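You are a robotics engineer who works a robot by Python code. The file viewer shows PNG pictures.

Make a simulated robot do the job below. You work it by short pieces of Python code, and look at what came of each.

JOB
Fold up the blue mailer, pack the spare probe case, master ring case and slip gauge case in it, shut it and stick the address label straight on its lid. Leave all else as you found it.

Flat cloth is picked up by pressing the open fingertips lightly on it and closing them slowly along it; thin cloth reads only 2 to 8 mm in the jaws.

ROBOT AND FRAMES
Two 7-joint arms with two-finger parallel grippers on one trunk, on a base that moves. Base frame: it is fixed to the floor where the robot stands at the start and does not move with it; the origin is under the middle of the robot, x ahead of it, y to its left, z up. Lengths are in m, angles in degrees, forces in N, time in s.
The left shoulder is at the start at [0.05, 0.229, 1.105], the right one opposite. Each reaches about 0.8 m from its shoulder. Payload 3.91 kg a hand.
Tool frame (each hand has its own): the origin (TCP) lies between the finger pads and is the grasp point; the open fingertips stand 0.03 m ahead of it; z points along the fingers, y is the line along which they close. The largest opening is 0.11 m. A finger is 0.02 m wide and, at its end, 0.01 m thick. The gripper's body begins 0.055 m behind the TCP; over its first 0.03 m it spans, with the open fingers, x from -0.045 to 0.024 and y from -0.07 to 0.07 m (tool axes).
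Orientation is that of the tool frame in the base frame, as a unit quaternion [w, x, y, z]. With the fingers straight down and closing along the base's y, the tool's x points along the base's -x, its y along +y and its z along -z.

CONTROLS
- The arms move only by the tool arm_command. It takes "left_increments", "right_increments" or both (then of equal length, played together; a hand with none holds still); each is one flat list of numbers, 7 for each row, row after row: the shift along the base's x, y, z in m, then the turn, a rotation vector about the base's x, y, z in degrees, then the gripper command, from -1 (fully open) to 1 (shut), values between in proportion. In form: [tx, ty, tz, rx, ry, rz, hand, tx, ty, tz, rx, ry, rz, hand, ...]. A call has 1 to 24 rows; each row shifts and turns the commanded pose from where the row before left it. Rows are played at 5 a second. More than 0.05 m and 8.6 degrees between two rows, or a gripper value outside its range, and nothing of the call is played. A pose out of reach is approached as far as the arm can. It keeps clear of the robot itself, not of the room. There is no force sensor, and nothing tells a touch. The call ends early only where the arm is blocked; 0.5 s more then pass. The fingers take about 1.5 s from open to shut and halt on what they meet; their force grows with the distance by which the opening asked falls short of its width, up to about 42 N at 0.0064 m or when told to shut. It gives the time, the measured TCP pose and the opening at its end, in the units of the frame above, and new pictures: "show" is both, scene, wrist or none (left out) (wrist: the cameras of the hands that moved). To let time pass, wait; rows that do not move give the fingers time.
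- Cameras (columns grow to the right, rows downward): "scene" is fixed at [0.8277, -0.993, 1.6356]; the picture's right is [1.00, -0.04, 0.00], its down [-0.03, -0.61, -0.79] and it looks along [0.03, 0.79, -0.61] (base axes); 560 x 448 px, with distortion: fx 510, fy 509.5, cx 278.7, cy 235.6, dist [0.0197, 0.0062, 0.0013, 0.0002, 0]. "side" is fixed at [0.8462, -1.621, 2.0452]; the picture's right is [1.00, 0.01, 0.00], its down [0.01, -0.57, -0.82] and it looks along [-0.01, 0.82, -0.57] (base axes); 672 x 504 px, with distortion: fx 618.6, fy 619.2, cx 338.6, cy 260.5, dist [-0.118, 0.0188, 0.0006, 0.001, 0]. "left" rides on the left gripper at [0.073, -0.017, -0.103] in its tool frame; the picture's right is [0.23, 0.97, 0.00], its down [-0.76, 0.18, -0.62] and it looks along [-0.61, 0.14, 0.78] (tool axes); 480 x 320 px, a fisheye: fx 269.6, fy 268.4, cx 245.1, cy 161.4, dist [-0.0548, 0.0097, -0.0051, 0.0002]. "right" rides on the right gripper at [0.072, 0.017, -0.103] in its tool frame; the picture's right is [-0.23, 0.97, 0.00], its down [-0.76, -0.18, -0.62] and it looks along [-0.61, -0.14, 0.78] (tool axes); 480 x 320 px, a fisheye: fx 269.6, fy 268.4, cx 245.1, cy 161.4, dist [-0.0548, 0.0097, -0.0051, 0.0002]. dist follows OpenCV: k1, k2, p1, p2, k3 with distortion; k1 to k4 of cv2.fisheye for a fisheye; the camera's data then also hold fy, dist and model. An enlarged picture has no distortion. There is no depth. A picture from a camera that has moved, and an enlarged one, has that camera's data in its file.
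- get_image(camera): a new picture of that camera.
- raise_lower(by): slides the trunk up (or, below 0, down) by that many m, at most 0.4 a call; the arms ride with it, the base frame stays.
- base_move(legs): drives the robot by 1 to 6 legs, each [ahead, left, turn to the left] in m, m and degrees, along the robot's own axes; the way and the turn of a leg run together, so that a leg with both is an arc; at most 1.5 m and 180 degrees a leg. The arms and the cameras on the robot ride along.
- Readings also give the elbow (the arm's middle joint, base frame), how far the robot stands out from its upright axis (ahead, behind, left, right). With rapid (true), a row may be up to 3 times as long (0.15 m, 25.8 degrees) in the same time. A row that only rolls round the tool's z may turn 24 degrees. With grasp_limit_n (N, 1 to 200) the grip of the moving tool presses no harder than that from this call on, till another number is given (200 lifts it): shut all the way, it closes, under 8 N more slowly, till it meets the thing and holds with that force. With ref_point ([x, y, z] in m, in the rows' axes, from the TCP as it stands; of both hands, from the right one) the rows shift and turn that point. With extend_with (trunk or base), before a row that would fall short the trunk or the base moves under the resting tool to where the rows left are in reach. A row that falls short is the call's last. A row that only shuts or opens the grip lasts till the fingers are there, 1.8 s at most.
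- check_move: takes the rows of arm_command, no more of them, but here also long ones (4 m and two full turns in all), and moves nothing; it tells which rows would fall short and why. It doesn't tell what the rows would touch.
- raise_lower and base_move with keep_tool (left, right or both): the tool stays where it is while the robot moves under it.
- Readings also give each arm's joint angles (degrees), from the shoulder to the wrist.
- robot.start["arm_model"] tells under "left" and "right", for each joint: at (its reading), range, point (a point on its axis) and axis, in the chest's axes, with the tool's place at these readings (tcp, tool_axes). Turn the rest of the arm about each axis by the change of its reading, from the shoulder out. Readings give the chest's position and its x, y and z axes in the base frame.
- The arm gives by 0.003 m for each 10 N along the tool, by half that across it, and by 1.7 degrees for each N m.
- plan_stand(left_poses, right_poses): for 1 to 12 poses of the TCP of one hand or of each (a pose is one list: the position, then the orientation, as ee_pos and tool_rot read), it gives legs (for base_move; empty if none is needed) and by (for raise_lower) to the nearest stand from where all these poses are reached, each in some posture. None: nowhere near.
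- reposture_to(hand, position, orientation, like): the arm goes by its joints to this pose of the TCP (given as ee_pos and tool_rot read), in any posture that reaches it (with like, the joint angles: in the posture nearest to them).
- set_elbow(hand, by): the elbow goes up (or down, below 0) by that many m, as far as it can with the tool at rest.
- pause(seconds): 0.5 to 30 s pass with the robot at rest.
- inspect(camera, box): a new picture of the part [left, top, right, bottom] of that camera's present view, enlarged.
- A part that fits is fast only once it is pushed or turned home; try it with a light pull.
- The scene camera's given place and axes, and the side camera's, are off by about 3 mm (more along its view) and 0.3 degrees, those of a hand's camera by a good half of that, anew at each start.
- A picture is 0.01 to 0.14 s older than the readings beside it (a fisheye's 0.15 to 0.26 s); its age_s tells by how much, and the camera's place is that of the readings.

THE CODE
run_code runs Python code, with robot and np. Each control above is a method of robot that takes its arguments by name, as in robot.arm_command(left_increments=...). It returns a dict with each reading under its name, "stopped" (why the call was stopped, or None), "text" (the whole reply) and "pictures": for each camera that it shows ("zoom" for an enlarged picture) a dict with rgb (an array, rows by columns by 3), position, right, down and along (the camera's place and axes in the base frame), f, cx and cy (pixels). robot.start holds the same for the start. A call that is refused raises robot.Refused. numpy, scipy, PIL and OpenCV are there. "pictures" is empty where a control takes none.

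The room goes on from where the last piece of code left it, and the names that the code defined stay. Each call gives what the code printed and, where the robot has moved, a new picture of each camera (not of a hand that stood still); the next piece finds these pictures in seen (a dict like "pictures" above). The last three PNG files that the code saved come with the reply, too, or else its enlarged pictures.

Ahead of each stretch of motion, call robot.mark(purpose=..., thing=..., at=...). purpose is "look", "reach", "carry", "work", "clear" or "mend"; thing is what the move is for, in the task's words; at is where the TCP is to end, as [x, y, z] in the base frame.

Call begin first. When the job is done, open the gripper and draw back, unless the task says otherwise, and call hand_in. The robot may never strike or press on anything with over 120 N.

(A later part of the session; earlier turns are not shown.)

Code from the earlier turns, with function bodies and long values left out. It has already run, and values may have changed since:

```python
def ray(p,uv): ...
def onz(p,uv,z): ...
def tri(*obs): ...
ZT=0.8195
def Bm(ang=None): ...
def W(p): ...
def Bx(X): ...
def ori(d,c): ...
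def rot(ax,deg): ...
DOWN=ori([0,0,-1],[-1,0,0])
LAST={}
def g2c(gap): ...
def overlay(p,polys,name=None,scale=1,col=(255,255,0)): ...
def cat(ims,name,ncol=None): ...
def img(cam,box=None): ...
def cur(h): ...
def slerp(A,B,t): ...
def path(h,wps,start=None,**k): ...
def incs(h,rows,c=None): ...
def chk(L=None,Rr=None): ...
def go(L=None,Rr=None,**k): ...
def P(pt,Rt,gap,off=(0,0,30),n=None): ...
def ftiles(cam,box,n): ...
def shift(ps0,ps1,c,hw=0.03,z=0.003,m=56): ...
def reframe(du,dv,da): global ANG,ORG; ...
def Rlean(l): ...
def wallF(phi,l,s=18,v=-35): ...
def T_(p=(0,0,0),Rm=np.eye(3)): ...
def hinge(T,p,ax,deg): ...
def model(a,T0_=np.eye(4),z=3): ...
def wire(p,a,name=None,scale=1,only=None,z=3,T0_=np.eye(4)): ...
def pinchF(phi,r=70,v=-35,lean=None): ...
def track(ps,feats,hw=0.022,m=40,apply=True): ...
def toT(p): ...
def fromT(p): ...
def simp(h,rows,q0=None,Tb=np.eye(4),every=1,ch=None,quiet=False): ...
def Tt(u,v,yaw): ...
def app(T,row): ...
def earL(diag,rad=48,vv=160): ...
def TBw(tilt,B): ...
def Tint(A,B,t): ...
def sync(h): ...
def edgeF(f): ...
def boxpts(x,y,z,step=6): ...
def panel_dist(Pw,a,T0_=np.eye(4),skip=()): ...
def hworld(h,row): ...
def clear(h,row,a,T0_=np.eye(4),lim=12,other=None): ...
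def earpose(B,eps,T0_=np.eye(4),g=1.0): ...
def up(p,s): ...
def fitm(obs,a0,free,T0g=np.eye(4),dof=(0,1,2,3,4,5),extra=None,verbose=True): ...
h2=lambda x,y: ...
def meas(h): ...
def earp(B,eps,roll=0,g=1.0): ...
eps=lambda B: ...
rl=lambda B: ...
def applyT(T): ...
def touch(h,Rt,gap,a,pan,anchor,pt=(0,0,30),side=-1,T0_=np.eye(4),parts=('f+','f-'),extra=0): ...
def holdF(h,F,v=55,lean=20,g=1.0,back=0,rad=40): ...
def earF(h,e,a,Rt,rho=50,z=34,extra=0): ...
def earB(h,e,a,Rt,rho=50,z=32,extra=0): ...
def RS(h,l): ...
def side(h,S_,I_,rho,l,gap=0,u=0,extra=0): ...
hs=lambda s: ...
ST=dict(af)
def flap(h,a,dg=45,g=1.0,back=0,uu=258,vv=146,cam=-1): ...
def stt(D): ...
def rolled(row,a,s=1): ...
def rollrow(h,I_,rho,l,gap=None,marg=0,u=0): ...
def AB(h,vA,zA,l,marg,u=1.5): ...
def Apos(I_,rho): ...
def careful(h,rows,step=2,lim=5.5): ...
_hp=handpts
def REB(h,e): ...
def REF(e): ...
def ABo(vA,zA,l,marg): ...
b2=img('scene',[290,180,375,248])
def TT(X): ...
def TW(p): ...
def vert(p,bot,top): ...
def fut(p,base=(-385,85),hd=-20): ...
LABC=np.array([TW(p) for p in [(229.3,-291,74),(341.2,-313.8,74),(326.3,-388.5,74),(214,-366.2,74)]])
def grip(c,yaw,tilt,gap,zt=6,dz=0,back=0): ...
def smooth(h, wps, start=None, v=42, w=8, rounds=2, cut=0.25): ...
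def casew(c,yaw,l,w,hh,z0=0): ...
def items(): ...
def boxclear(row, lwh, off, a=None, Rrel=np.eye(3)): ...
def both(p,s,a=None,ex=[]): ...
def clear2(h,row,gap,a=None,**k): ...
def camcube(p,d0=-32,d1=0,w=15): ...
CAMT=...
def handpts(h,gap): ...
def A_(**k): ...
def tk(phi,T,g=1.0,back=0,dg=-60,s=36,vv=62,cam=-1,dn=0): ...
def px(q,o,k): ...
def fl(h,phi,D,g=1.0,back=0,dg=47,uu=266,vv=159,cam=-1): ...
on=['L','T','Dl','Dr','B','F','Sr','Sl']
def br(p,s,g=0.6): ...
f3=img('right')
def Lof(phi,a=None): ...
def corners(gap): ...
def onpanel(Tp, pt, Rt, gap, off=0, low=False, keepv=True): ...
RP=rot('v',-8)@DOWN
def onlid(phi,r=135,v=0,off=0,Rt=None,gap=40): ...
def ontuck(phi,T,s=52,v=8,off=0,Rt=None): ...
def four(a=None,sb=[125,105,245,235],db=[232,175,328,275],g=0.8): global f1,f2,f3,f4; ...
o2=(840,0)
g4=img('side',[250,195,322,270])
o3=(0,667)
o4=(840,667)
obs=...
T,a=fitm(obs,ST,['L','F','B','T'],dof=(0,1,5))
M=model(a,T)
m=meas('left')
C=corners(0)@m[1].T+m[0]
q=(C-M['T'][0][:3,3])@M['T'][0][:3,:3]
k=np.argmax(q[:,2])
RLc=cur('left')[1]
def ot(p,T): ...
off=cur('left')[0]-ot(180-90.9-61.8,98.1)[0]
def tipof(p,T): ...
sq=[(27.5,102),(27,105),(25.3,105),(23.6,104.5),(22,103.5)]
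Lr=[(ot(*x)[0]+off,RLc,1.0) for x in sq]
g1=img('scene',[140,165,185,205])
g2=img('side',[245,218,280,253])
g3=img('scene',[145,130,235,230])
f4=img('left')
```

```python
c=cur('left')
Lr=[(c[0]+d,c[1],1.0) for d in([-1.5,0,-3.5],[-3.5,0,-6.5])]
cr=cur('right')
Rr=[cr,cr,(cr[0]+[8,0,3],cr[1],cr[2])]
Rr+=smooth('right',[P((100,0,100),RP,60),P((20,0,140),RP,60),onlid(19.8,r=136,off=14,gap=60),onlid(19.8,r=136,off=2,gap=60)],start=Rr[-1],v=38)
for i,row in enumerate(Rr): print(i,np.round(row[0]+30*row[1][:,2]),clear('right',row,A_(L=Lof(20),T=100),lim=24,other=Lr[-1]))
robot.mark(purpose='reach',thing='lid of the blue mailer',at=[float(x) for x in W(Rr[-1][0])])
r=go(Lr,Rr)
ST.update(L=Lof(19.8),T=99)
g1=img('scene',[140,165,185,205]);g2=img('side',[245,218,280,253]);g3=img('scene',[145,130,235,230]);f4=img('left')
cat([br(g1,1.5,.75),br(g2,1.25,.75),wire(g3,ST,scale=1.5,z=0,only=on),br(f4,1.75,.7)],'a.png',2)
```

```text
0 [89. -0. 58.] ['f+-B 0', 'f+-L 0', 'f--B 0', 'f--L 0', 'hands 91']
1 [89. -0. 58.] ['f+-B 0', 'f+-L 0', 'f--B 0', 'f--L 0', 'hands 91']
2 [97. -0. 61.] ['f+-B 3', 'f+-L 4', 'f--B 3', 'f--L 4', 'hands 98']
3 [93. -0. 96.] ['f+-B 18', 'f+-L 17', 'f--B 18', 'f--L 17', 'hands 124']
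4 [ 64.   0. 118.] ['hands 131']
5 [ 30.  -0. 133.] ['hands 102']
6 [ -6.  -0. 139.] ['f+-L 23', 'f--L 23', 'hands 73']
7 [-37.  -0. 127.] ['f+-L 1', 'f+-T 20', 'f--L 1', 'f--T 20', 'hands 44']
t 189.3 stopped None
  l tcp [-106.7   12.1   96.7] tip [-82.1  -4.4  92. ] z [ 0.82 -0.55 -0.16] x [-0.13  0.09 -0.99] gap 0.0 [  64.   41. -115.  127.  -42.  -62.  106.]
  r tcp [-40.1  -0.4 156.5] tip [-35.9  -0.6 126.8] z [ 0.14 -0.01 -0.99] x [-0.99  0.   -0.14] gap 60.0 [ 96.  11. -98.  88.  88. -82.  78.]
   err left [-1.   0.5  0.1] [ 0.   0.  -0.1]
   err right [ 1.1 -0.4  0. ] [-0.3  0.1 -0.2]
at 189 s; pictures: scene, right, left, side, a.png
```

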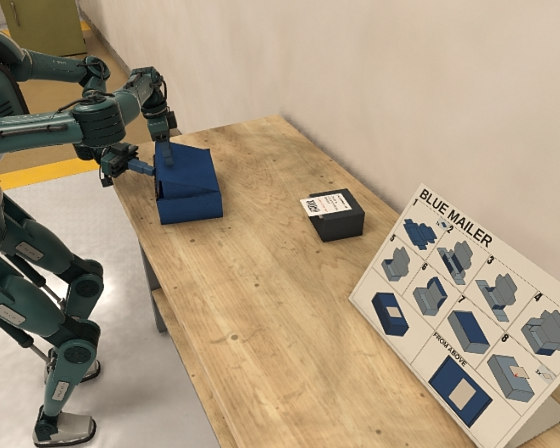

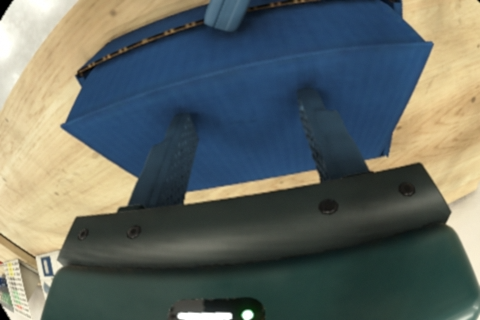

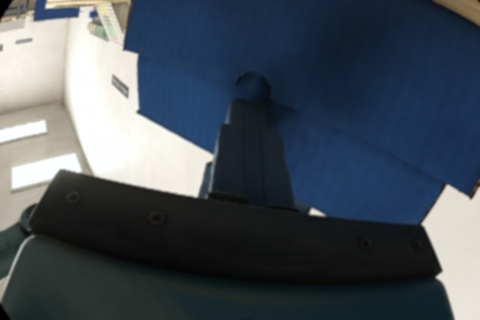

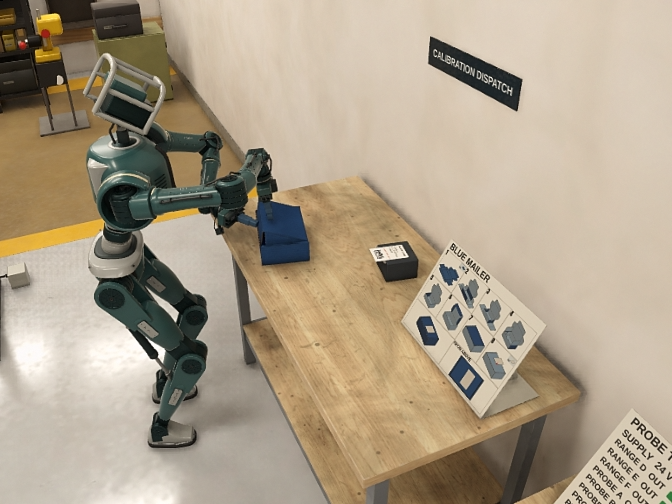

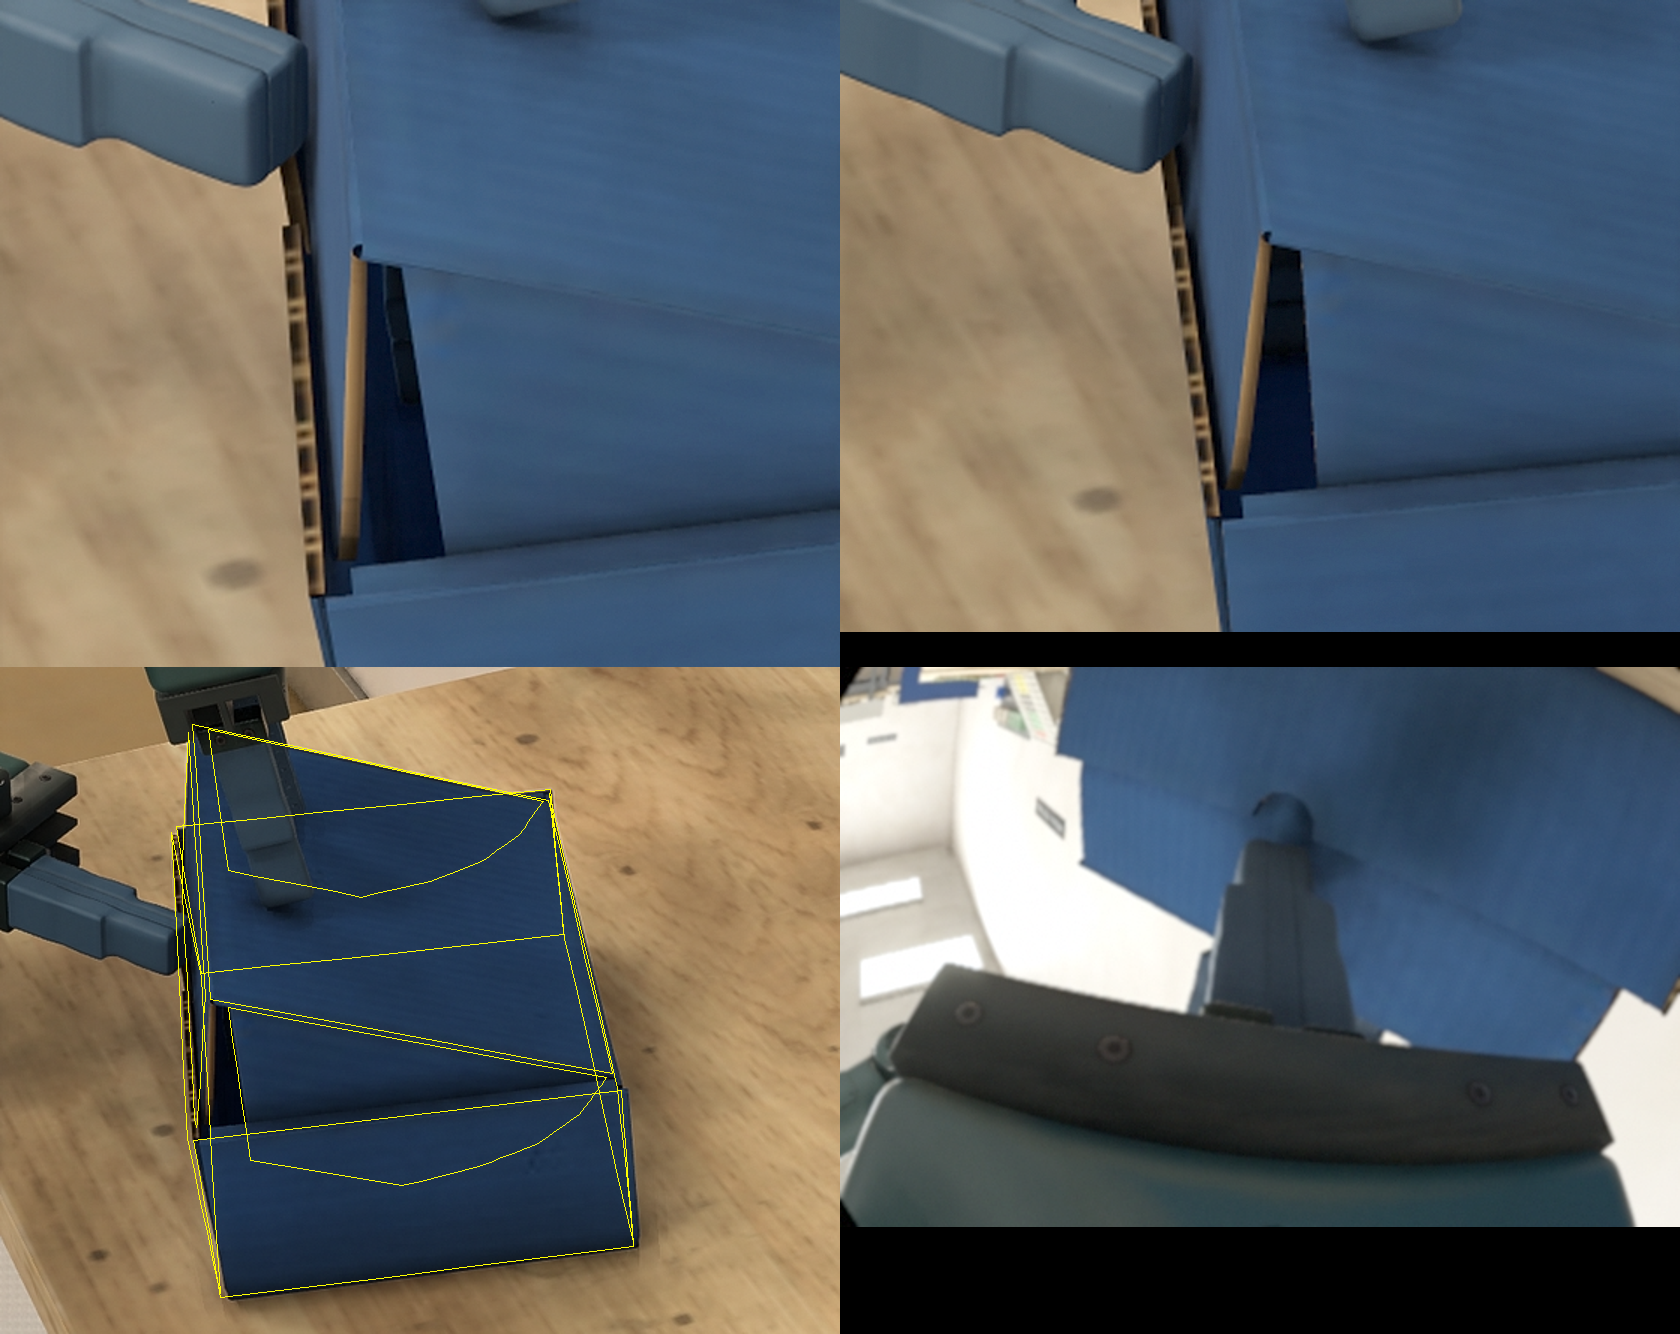

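```python
reframe(2.5,0,0)
c=cur('left');z=c[1][:,2]
RW=rot('v',-20)@DOWN
L0=[(c[0]-14*z+[0,4,0],c[1],1.0)]
Lr=L0+smooth('left',[P((-112,90,95),rot('z',-30)@rot('v',-72)@DOWN,0),P((-60,190,115),rot('z',-12)@rot('v',-42)@DOWN,20),P((-10,185,125),RW,30)],start=L0[-1],v=36,w=8.2)
phs=[19.8,16,11,6.5,3,0.5,-1.1]
Rr=[onlid(p,r=137,gap=60,off=1 if p>19 else 0) for p in phs]
for i,row in enumerate(Lr):
    p=phs[min(i,len(phs)-1)];print(i,p,np.round(row[0]+30*row[1][:,2]),clear('left',row,A_(L=Lof(p),T=95),lim=24,other=Rr[min(i,len(Rr)-1)]))
q=simp('left',Lr,every=2);rc=chk(Lr,Rr)
if 'every row' in rc['text']:
    robot.mark(purpose='work',thing='lid of the blue mailer (press it home)',at=[float(x) for x in W(Rr[-1][0])])
    r=go(Lr,Rr)
    ST.update(L=Lof(-1),T=89)
    four()
```

```text
0 19.8 [-95.   7.  94.] ['f+-F 9', 'f+-T 7', 'f--F 14', 'f--T 14', 'cam-table 14', 'hands 47']
1 16 [-102.   40.   94.] ['f+-F 15', 'f+-T 16', 'f--F 21', 'f--T 23', 'hands 45']
2 11 [-105.   74.   96.] ['f+-F 19', 'f+-L 21', 'f+-T 19', 'hands 58']
3 6.5 [-100.  106.   99.] ['f+-F 18', 'f+-L 17', 'f+-T 16', 'f+-EFl 21', 'f+-Sl 20', 'f+-Il 22', 'f+-Dl 24', 'f--F 23', 'f--L 22', 'f--T 21', 'hands 65']
4 3 [-90. 131. 103.] ['f+-F 23', 'f+-Sl 21', 'f--F 21', 'f--L 23', 'f--T 24', 'f--EFl 24', 'f--Sl 21', 'hands 69']
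5 0.5 [-78. 152. 107.] ['hands 70']
6 -1.1 [-66. 170. 111.] ['hands 56']
7 -1.1 [-54. 182. 115.] ['hands 50']
8 -1.1 [-40. 187. 118.] ['hands 50']
9 -1.1 [-25. 187. 122.] ['hands 47']
10 -1.1 [-10. 185. 125.] ['hands 43']
  0 e 0 0 [  61.   44. -113.  129.  -43.  -61.  104.] elbow [-259.  411.  227.]
  2 e 0 0 [  61.   59. -109.  138.  -34.  -55.   98.] elbow [-311.  464.  255.]
  4 e 0 0 [  69.   67. -104.  142.   -4.  -54.   86.] elbow [-335.  487.  293.]
  6 e 0 0 [ 78.  68. -98. 138.  28. -59.  74.] elbow [-330.  488.  317.]
  8 e 0 0 [ 85.  61. -93. 128.  53. -69.  66.] elbow [-297.  471.  330.]
  10 e 0 0 [ 89.  51. -91. 111.  71. -79.  62.] elbow [-251.  436.  341.]
check 11 rows: every row is in reach
t 192.0 stopped None
  l tcp [-21.1 184.6 153.4] tip [-11.  184.7 125.2] z [ 0.34  0.   -0.94] x [-0.94  0.01 -0.34] gap 29.6 [ 107.   48. -114.  111.   78.  -67.   66.]
  r tcp [-49.9   0.6 105.5] tip [-45.9   0.5  75.8] z [ 0.13 -0.   -0.99] x [-0.99  0.   -0.13] gap 59.8 [  92.   10. -101.   90.   84.  -78.   81.]
   err left [-0.8 -0.4  0.2] [ 0.3  0.3 -0.2]
   err right [ 1.5  0.6 -0.5] [-0.1  0.3 -0.2]
at 192 s; pictures: scene, right, left, side, a.png
```

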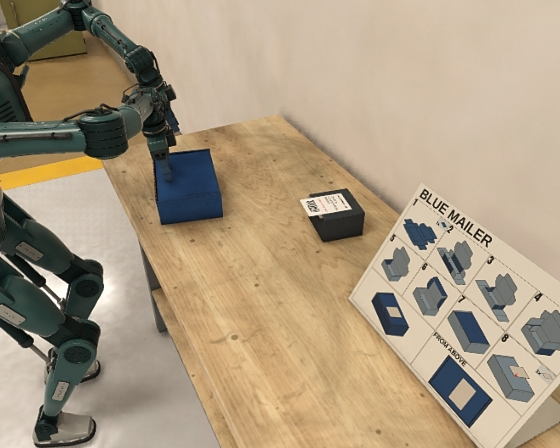

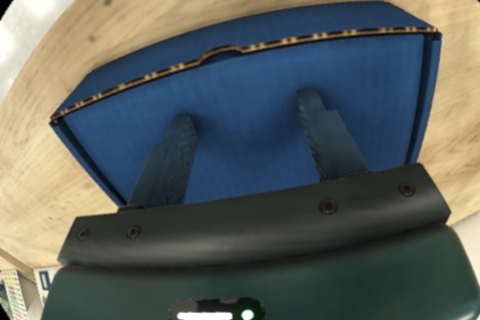

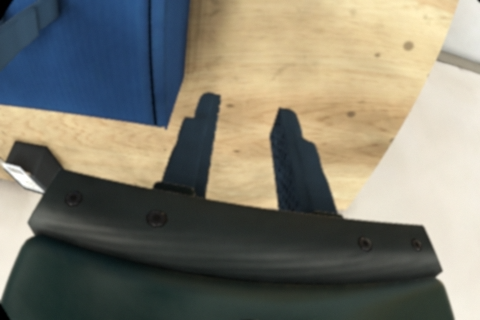

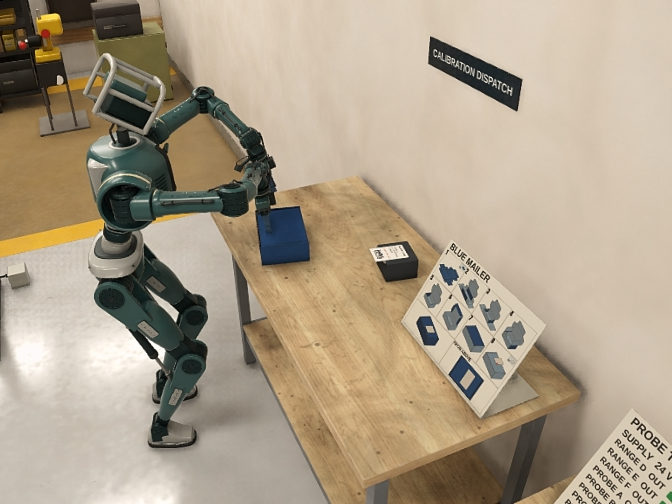

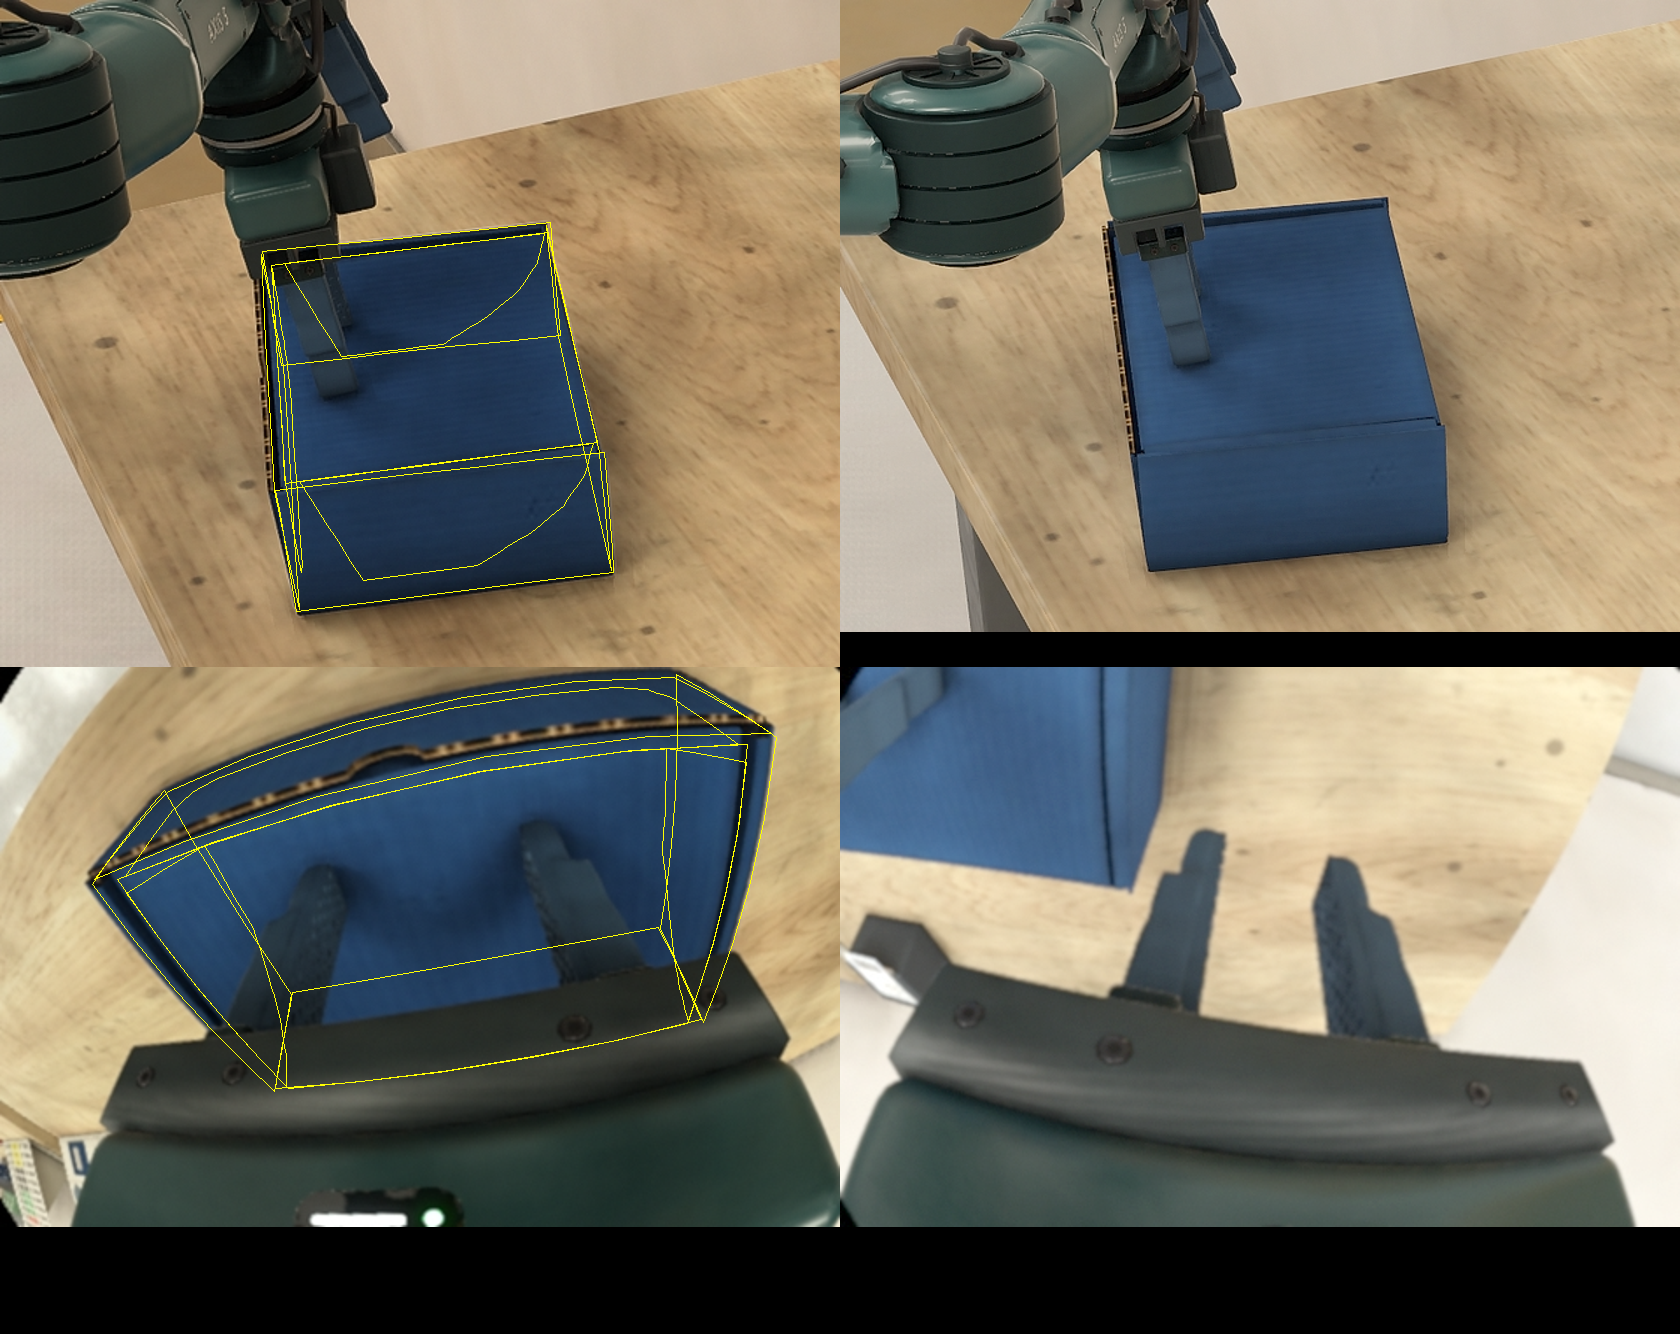

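```python
m=meas('left')
for uv in [(60,170),(27,222),(424,225),(441,272)]:
    o,v=ray(f4,uv);o=m[1].T@(Bx(o)-m[0]);v=m[1].T@Bm().T@v
    print(uv,'x=24:',np.round(o+v*(24-o[0])/v[0],1),' z=-55:',np.round(o+v*(-55-o[2])/v[2],1))
LB=np.array([Bx(p) for p in LABC]);print(np.round(LB,1))
e=(LB[1]-LB[0]+LB[2]-LB[3]);e/=np.linalg.norm(e);LY=np.degrees(np.arctan2(e[1],e[0]));LN=(LB[0]+LB[3])/2;print(LY,LN)
for q,zz in [((298,376),72),((326,372),72),((172,160),72),((198,156),72)]:
    X=Bx(onz(b2,np.array(q)/1.5,ZT+zz/1000));print('bar',np.round(rot('z',-LY)@(X-LN),1))
for q in [(330,610),(712,544),(182,360)]:
    X=Bx(onz(b2,np.array(q)/1.5,ZT));print('block',np.round(rot('z',-LY)@(X-LN),1))
s1=img('scene');print('board corner',np.round(Bx(onz(s1,(349,297),ZT))))
print('robot',np.round(Bx(LAST['chest position'])))
def lab(depth=18,dz=0,gap=30,pitch=0,yaw=0,lat=0):
    Rt=rot('z',LY+yaw)@rot('v',pitch)@ori([1,0,0],[0,-1,0])
    return P(LN+rot('z',LY)@np.array([depth,lat,dz]),Rt,gap)
rows=path('right',[P((-46,0,120),RP,60),lab(-60,30,pitch=15),lab()],v=60,w=15)
simp('right',rows,every=2)
print(robot.check_move(right_increments=incs('right',rows)[0])['text'])
```

```text
(60, 170) x=24: [ 24.  -52.4 -57.8]  z=-55: [ 20.9 -54.9 -55. ]
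(27, 222) x=24: [ 24.  -52.8 -75.6]  z=-55: [-15.6 -85.5 -55. ]
(424, 225) x=24: [ 24.   56.9 -56.7]  z=-55: [ 22.2  59.8 -55. ]
(441, 272) x=24: [ 24.   55.2 -75.8]  z=-55: [-16.2 116.7 -55. ]
[[ 279.1 -195.1   74. ]
 [ 393.  -187.6   74. ]
 [ 398.3 -263.6   74. ]
 [ 284.1 -271.7   74. ]]
3.9237765454880376 [ 281.59634845 -233.41926418   74.        ]
bar [ 24.5 -51.3  -2. ]
bar [ 31.9 -51.6  -2. ]
bar [25.7 51.1 -2. ]
bar [33.1 51.  -2. ]
block [ 34.5 -59.2 -74. ]
block [141.9 -61.  -74. ]
block [ 33.6  57.2 -74. ]
board corner [ 321. -493.    0.]
robot [-511.  -21.  347.]
  0 e 0 0 [ 96.  11. -98.  90.  88. -81.  80.] elbow [-153. -288.  374.]
  2 e 0 0 [  99.   14. -108.   91.   73.  -80.   61.] elbow [-157. -303.  388.]
  4 e 0 0 [  98.   19. -115.   93.   51.  -73.   46.] elbow [-163. -334.  381.]
  6 e 0 0 [  93.   28. -119.   90.   23.  -61.   33.] elbow [-178. -379.  351.]
  8 e 0 0 [  83.   35. -115.   76.  -12.  -38.   29.] elbow [-198. -412.  307.]
  10 e 0 0 [  68.   10. -114.   24.  -56.  -32.   75.] elbow [-178. -288.  223.]
every row is in reach
at 192 s; pictures: scene, side
```

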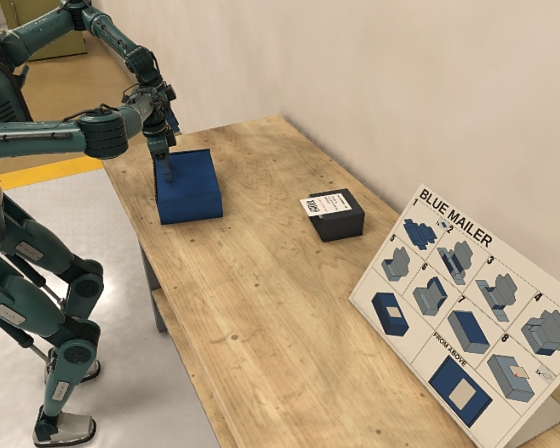

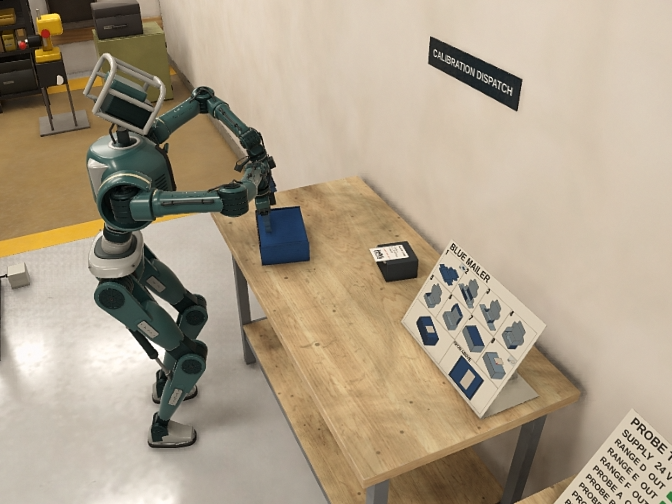

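```python
def handpts(h,gap):
    o=_hp(h,gap);w=max(58,gap/2+15)
    o['body']=np.concatenate([boxpts((-26,26),(-w,w),(-108,-54)),boxpts((-46,-24),(-28,28),(-125,-70))])
    c,A=CAMT[h];cube=boxpts((-14,14),(-14,14),(-29,0),5)@A+c
    a=c-14*A[2];b=np.array([36,a[1]*0.45,-138.]);br=np.concatenate([a+(b-a)*t+boxpts((-7,7),(-7,7),(-7,7),7) for t in np.linspace(0,1,9)])
    o['cam']=np.concatenate([cube,br]);return o
ST.update(L=Lof(0),T=89)
c=cur('right');Rl=lab()[1]
R0=[(c[0]+[0,0,6],c[1],c[2]),(c[0]+[0,-4,26],c[1],c[2])]
Rr=R0+smooth('right',[P((-25,-70,120),slerp(RP,Rl,0.14),50),P((70,-225,122),slerp(RP,Rl,0.52),34),lab(-85,14,32,pitch=10),lab(-28,1,32)],start=R0[-1],v=38,w=8.3)
for i,row in enumerate(Rr): print(i,np.round(row[0]+30*row[1][:,2]),clear('right',row,ST,lim=26,other=cur('left')))
simp('right',Rr,every=3);rc=chk(None,Rr+[lab()])
if 'every row' in rc['text']:
    robot.mark(purpose='reach',thing='address label',at=[float(x) for x in W(lab()[0])])
    r=go(None,Rr)
    f1=img('scene',[145,135,235,230]);f2=img('scene',[260,170,375,250]);f3=img('right');f4=img('left')
    lw=[[LABC[i] for i in(0,1,2,3,0)]]
    cat([wire(f1,ST,scale=1.5,z=0,only=['L','Sr','Sl','F','B']),overlay(f2,lw,None,1.5),overlay(f3,lw,None,1.75),br(f4,1.75,.8)],'a.png',2)
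```

```text
0 [-47.  -0.  82.] ['f+-F 26', 'f+-L 3', 'f+-T 20', 'f--F 26', 'f--L 3', 'f--T 20', 'hands 69']
1 [-47.  -4. 102.] ['f+-L 23', 'f--L 23', 'hands 73']
2 [-36. -37. 111.] ['hands 94']
3 [-23. -68. 116.] ['hands 116']
4 [ -7. -99. 119.] ['hands 138']
5 [  10. -128.  120.] ['f+-L 26', 'hands 162']
6 [  27. -156.  120.] ['f+-Sr 26', 'hands 187']
7 [  45. -181.  120.] ['hands 204']
8 [  64. -201.  119.] ['hands 220']
9 [  83. -215.  116.] ['hands 235']
10 [ 103. -225.  113.] ['hands 252']
11 [ 122. -232.  109.] ['hands 270']
12 [ 142. -234.  103.] ['hands 285']
13 [ 164. -236.   98.] ['hands 303']
14 [ 187. -237.   91.] ['hands 323']
15 [ 218. -238.   83.] ['hands 346']
16 [ 254. -235.   75.] ['body-table 17', 'hands 358']
  0 e 0 0 [  92.   10. -101.   90.   84.  -78.   81.] elbow [-152. -286.  353.]
  3 e 0 0 [  99.   17. -105.   99.   78.  -82.   73.] elbow [-162. -324.  389.]
  6 e 0 0 [ 101.   26. -113.  107.   57.  -81.   61.] elbow [-179. -371.  395.]
  9 e 0 0 [  96.   35. -117.  107.   29.  -76.   48.] elbow [-196. -412.  365.]
  12 e 0 0 [  86.   39. -115.   97.    2.  -63.   35.] elbow [-208. -429.  320.]
  15 e 0 0 [  74.   34. -109.   71.  -32.  -43.   40.] elbow [-205. -406.  264.]
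  16 e 0 0 [  69.   25. -107.   53.  -47.  -41.   54.] elbow [-193. -363.  236.]
check 18 rows: every row is in reach
t 196.1 stopped None
  l tcp [-21.  185.  152.9] tip [-10.7 185.  124.7] z [ 0.34  0.   -0.94] x [-0.94  0.01 -0.34] gap 29.6 [ 108.   48. -114.  111.   79.  -67.   66.]
  r tcp [ 223.7 -235.8   76.1] tip [ 253.6 -233.9   76.2] z [1.   0.06 0.  ] x [ 0.06 -1.   -0.01] gap 32.0 [  75.   24. -120.   54.  -40.  -45.   59.]
   err right [-0.1  1.6  1.1] [ 0.3 -0.1 -0.2]
at 196 s; pictures: scene, right, side, a.png
```

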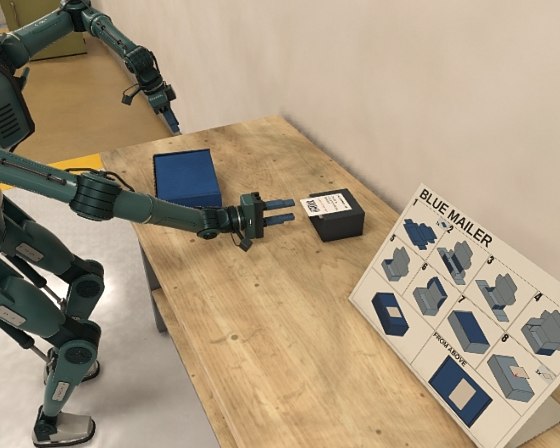

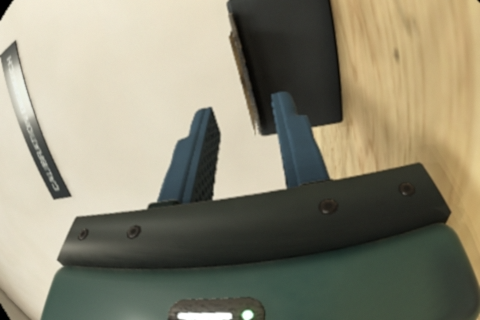

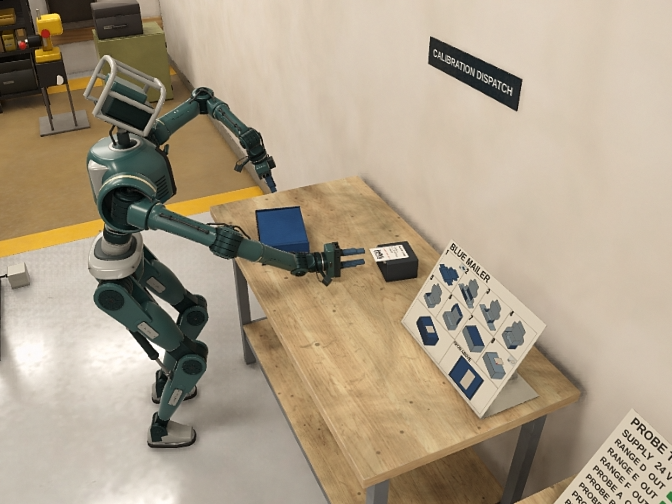

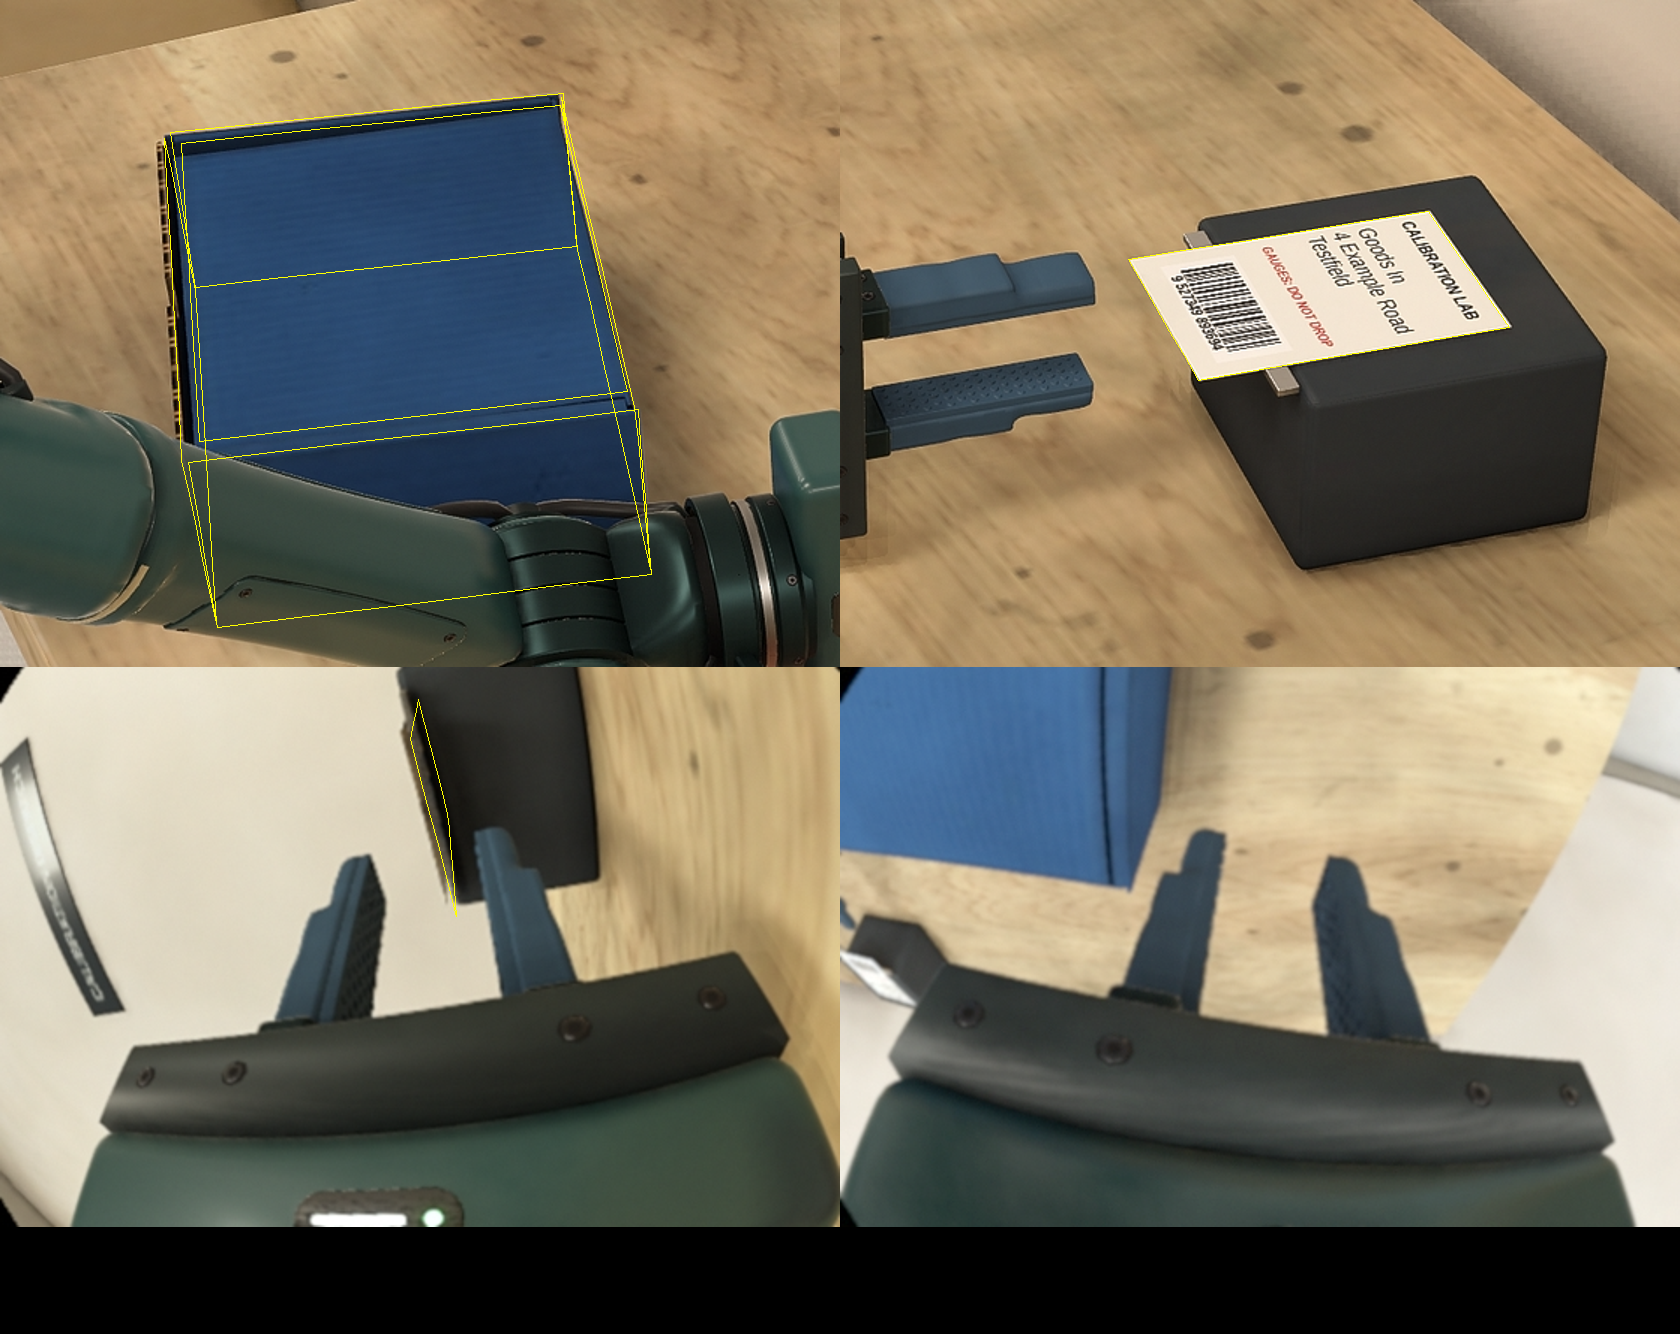

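```python
g1=img('right',[195,0,305,150]);g2=img('scene',[285,185,345,230])
cat([overlay(g1,lw,None,1.8),br(g1,1.8,.6)],'a.png',2);up(g2,2).save('b.png')
print(g1['rgb'].shape)
```

```text
(480, 480, 3)
at 196 s; pictures: a.png, b.png
```

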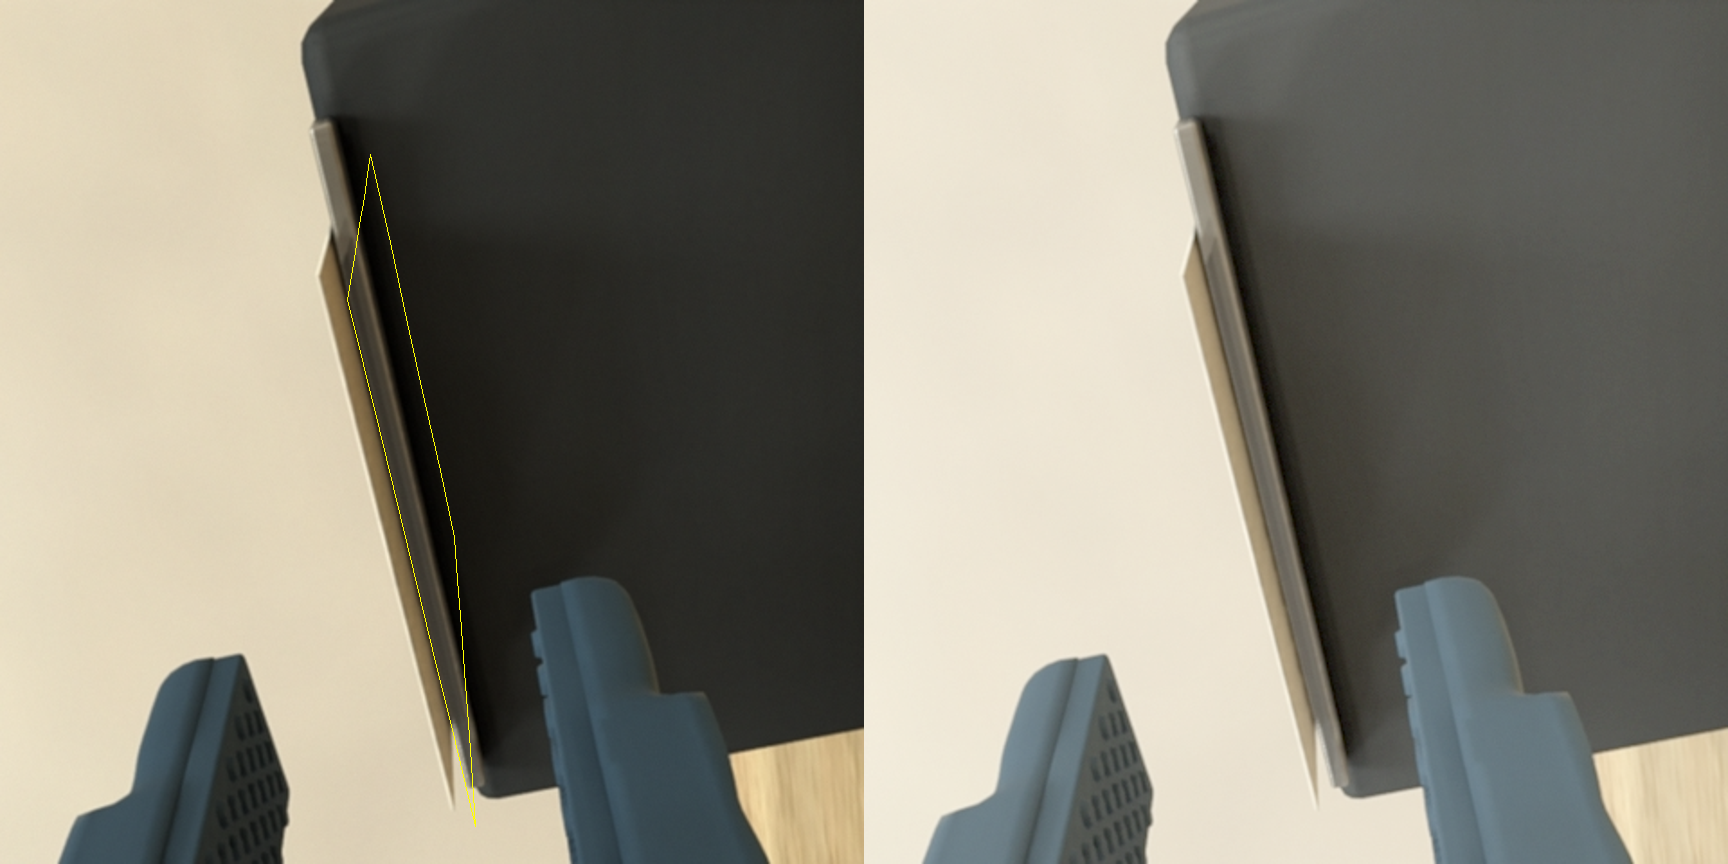

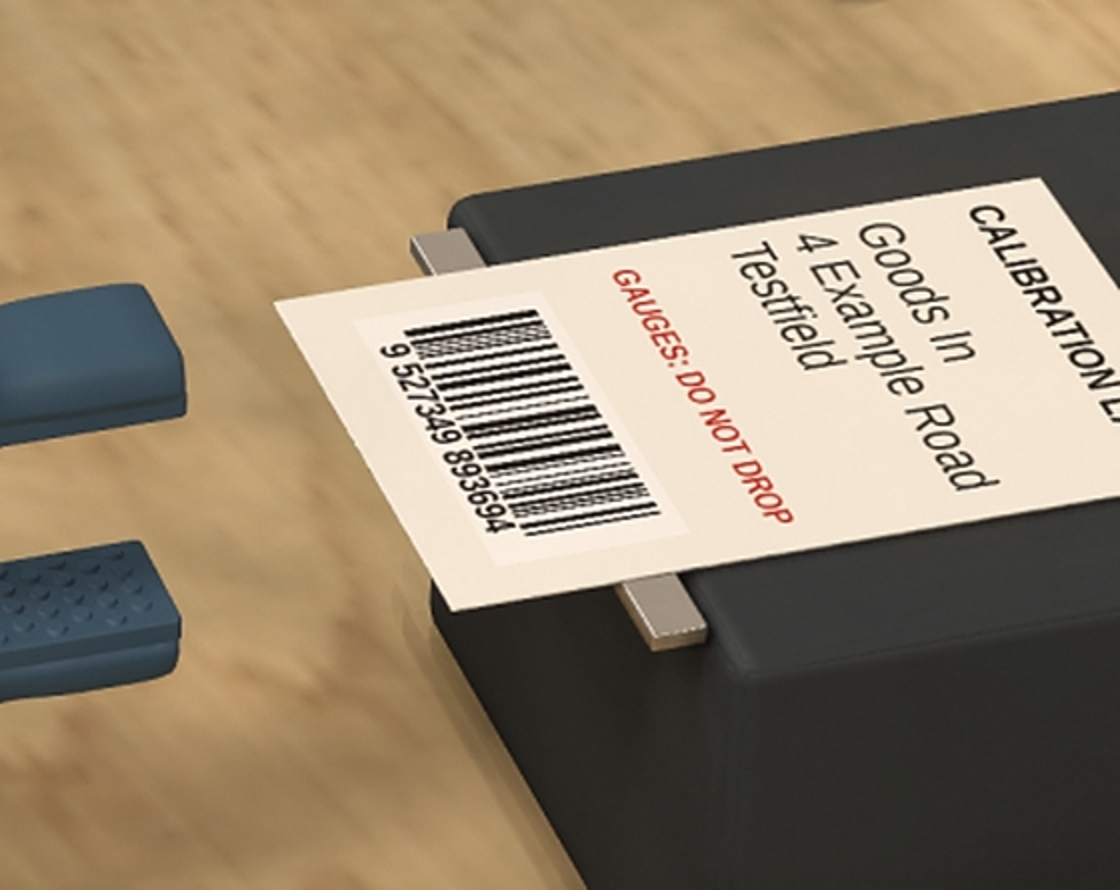

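```python
m=meas('right')
def tt(a,b):
    X,e=tri((g1,np.array(a)/1.8),(g2,np.array(b)/2));return Bx(X),np.round(np.array(e)*1000,1)
res={}
for n,a,b in [('labR',(319,275),(452,611)),('labL',(454,810),(273,302)),('low',(532,592),(181,620)),('upp',(243,655),(187,412)),('barR',(311,129),(648,638))]:
    X,e=tt(a,b);res[n]=X;print(n,np.round(X,1),e,'tool',np.round(m[1].T@(X-m[0]),1))
print(np.round(LB,1))
```

```text
labR [ 283.5 -275.2   76.4] [0. 0.] tool [43.2 -0.4 57.2]
labL [ 278.3 -199.5   76.6] [0.2 0.2] tool [-32.7  -0.2  56.8]
low [ 253.9 -246.    58.9] [0.2 0.2] tool [12.2 17.2 29.5]
upp [ 254.1 -245.7   92.8] [0.1 0.1] tool [ 11.7 -16.7  29.8]
barR [ 307.8 -285.3   75.4] [0. 0.] tool [54.8  0.6 80.7]
[[ 279.1 -195.1   74. ]
 [ 393.  -187.6   74. ]
 [ 398.3 -263.6   74. ]
 [ 284.1 -271.7   74. ]]
at 196 s; pictures: none, as the robot has not moved
```

```python
c=cur('right');d=c[1]@np.array([3.3,-0.5,44.3])
Rr=[(c[0]+d*t,c[1],g2c(g)) for t,g in((0.45,26),(0.8,20),(1,14))]
r=go(None,Rr)
g1=img('right',[185,0,315,160]);g2=img('scene',[280,185,345,232])
cat([br(g1,1.6,.7),up(g2,1.6)],'a.png',2)
```

```text
t 197.2 stopped None
  l tcp [-21.1 184.9 152.9] tip [-10.8 185.  124.7] z [ 0.34  0.   -0.94] x [-0.94  0.01 -0.34] gap 29.6 [ 108.   48. -114.  111.   79.  -67.   66.]
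  r tcp [ 268.3 -237.3   74.7] tip [ 298.2 -235.3   74.9] z [1.   0.07 0.01] x [ 0.07 -1.   -0.01] gap 13.9 [  70.   12. -121.   27.  -48.  -34.   75.]
   err right [ 0.1  0.4 -0.8] [ 0.4 -0.4 -0.1]
at 197 s; pictures: scene, right, side, a.png
```

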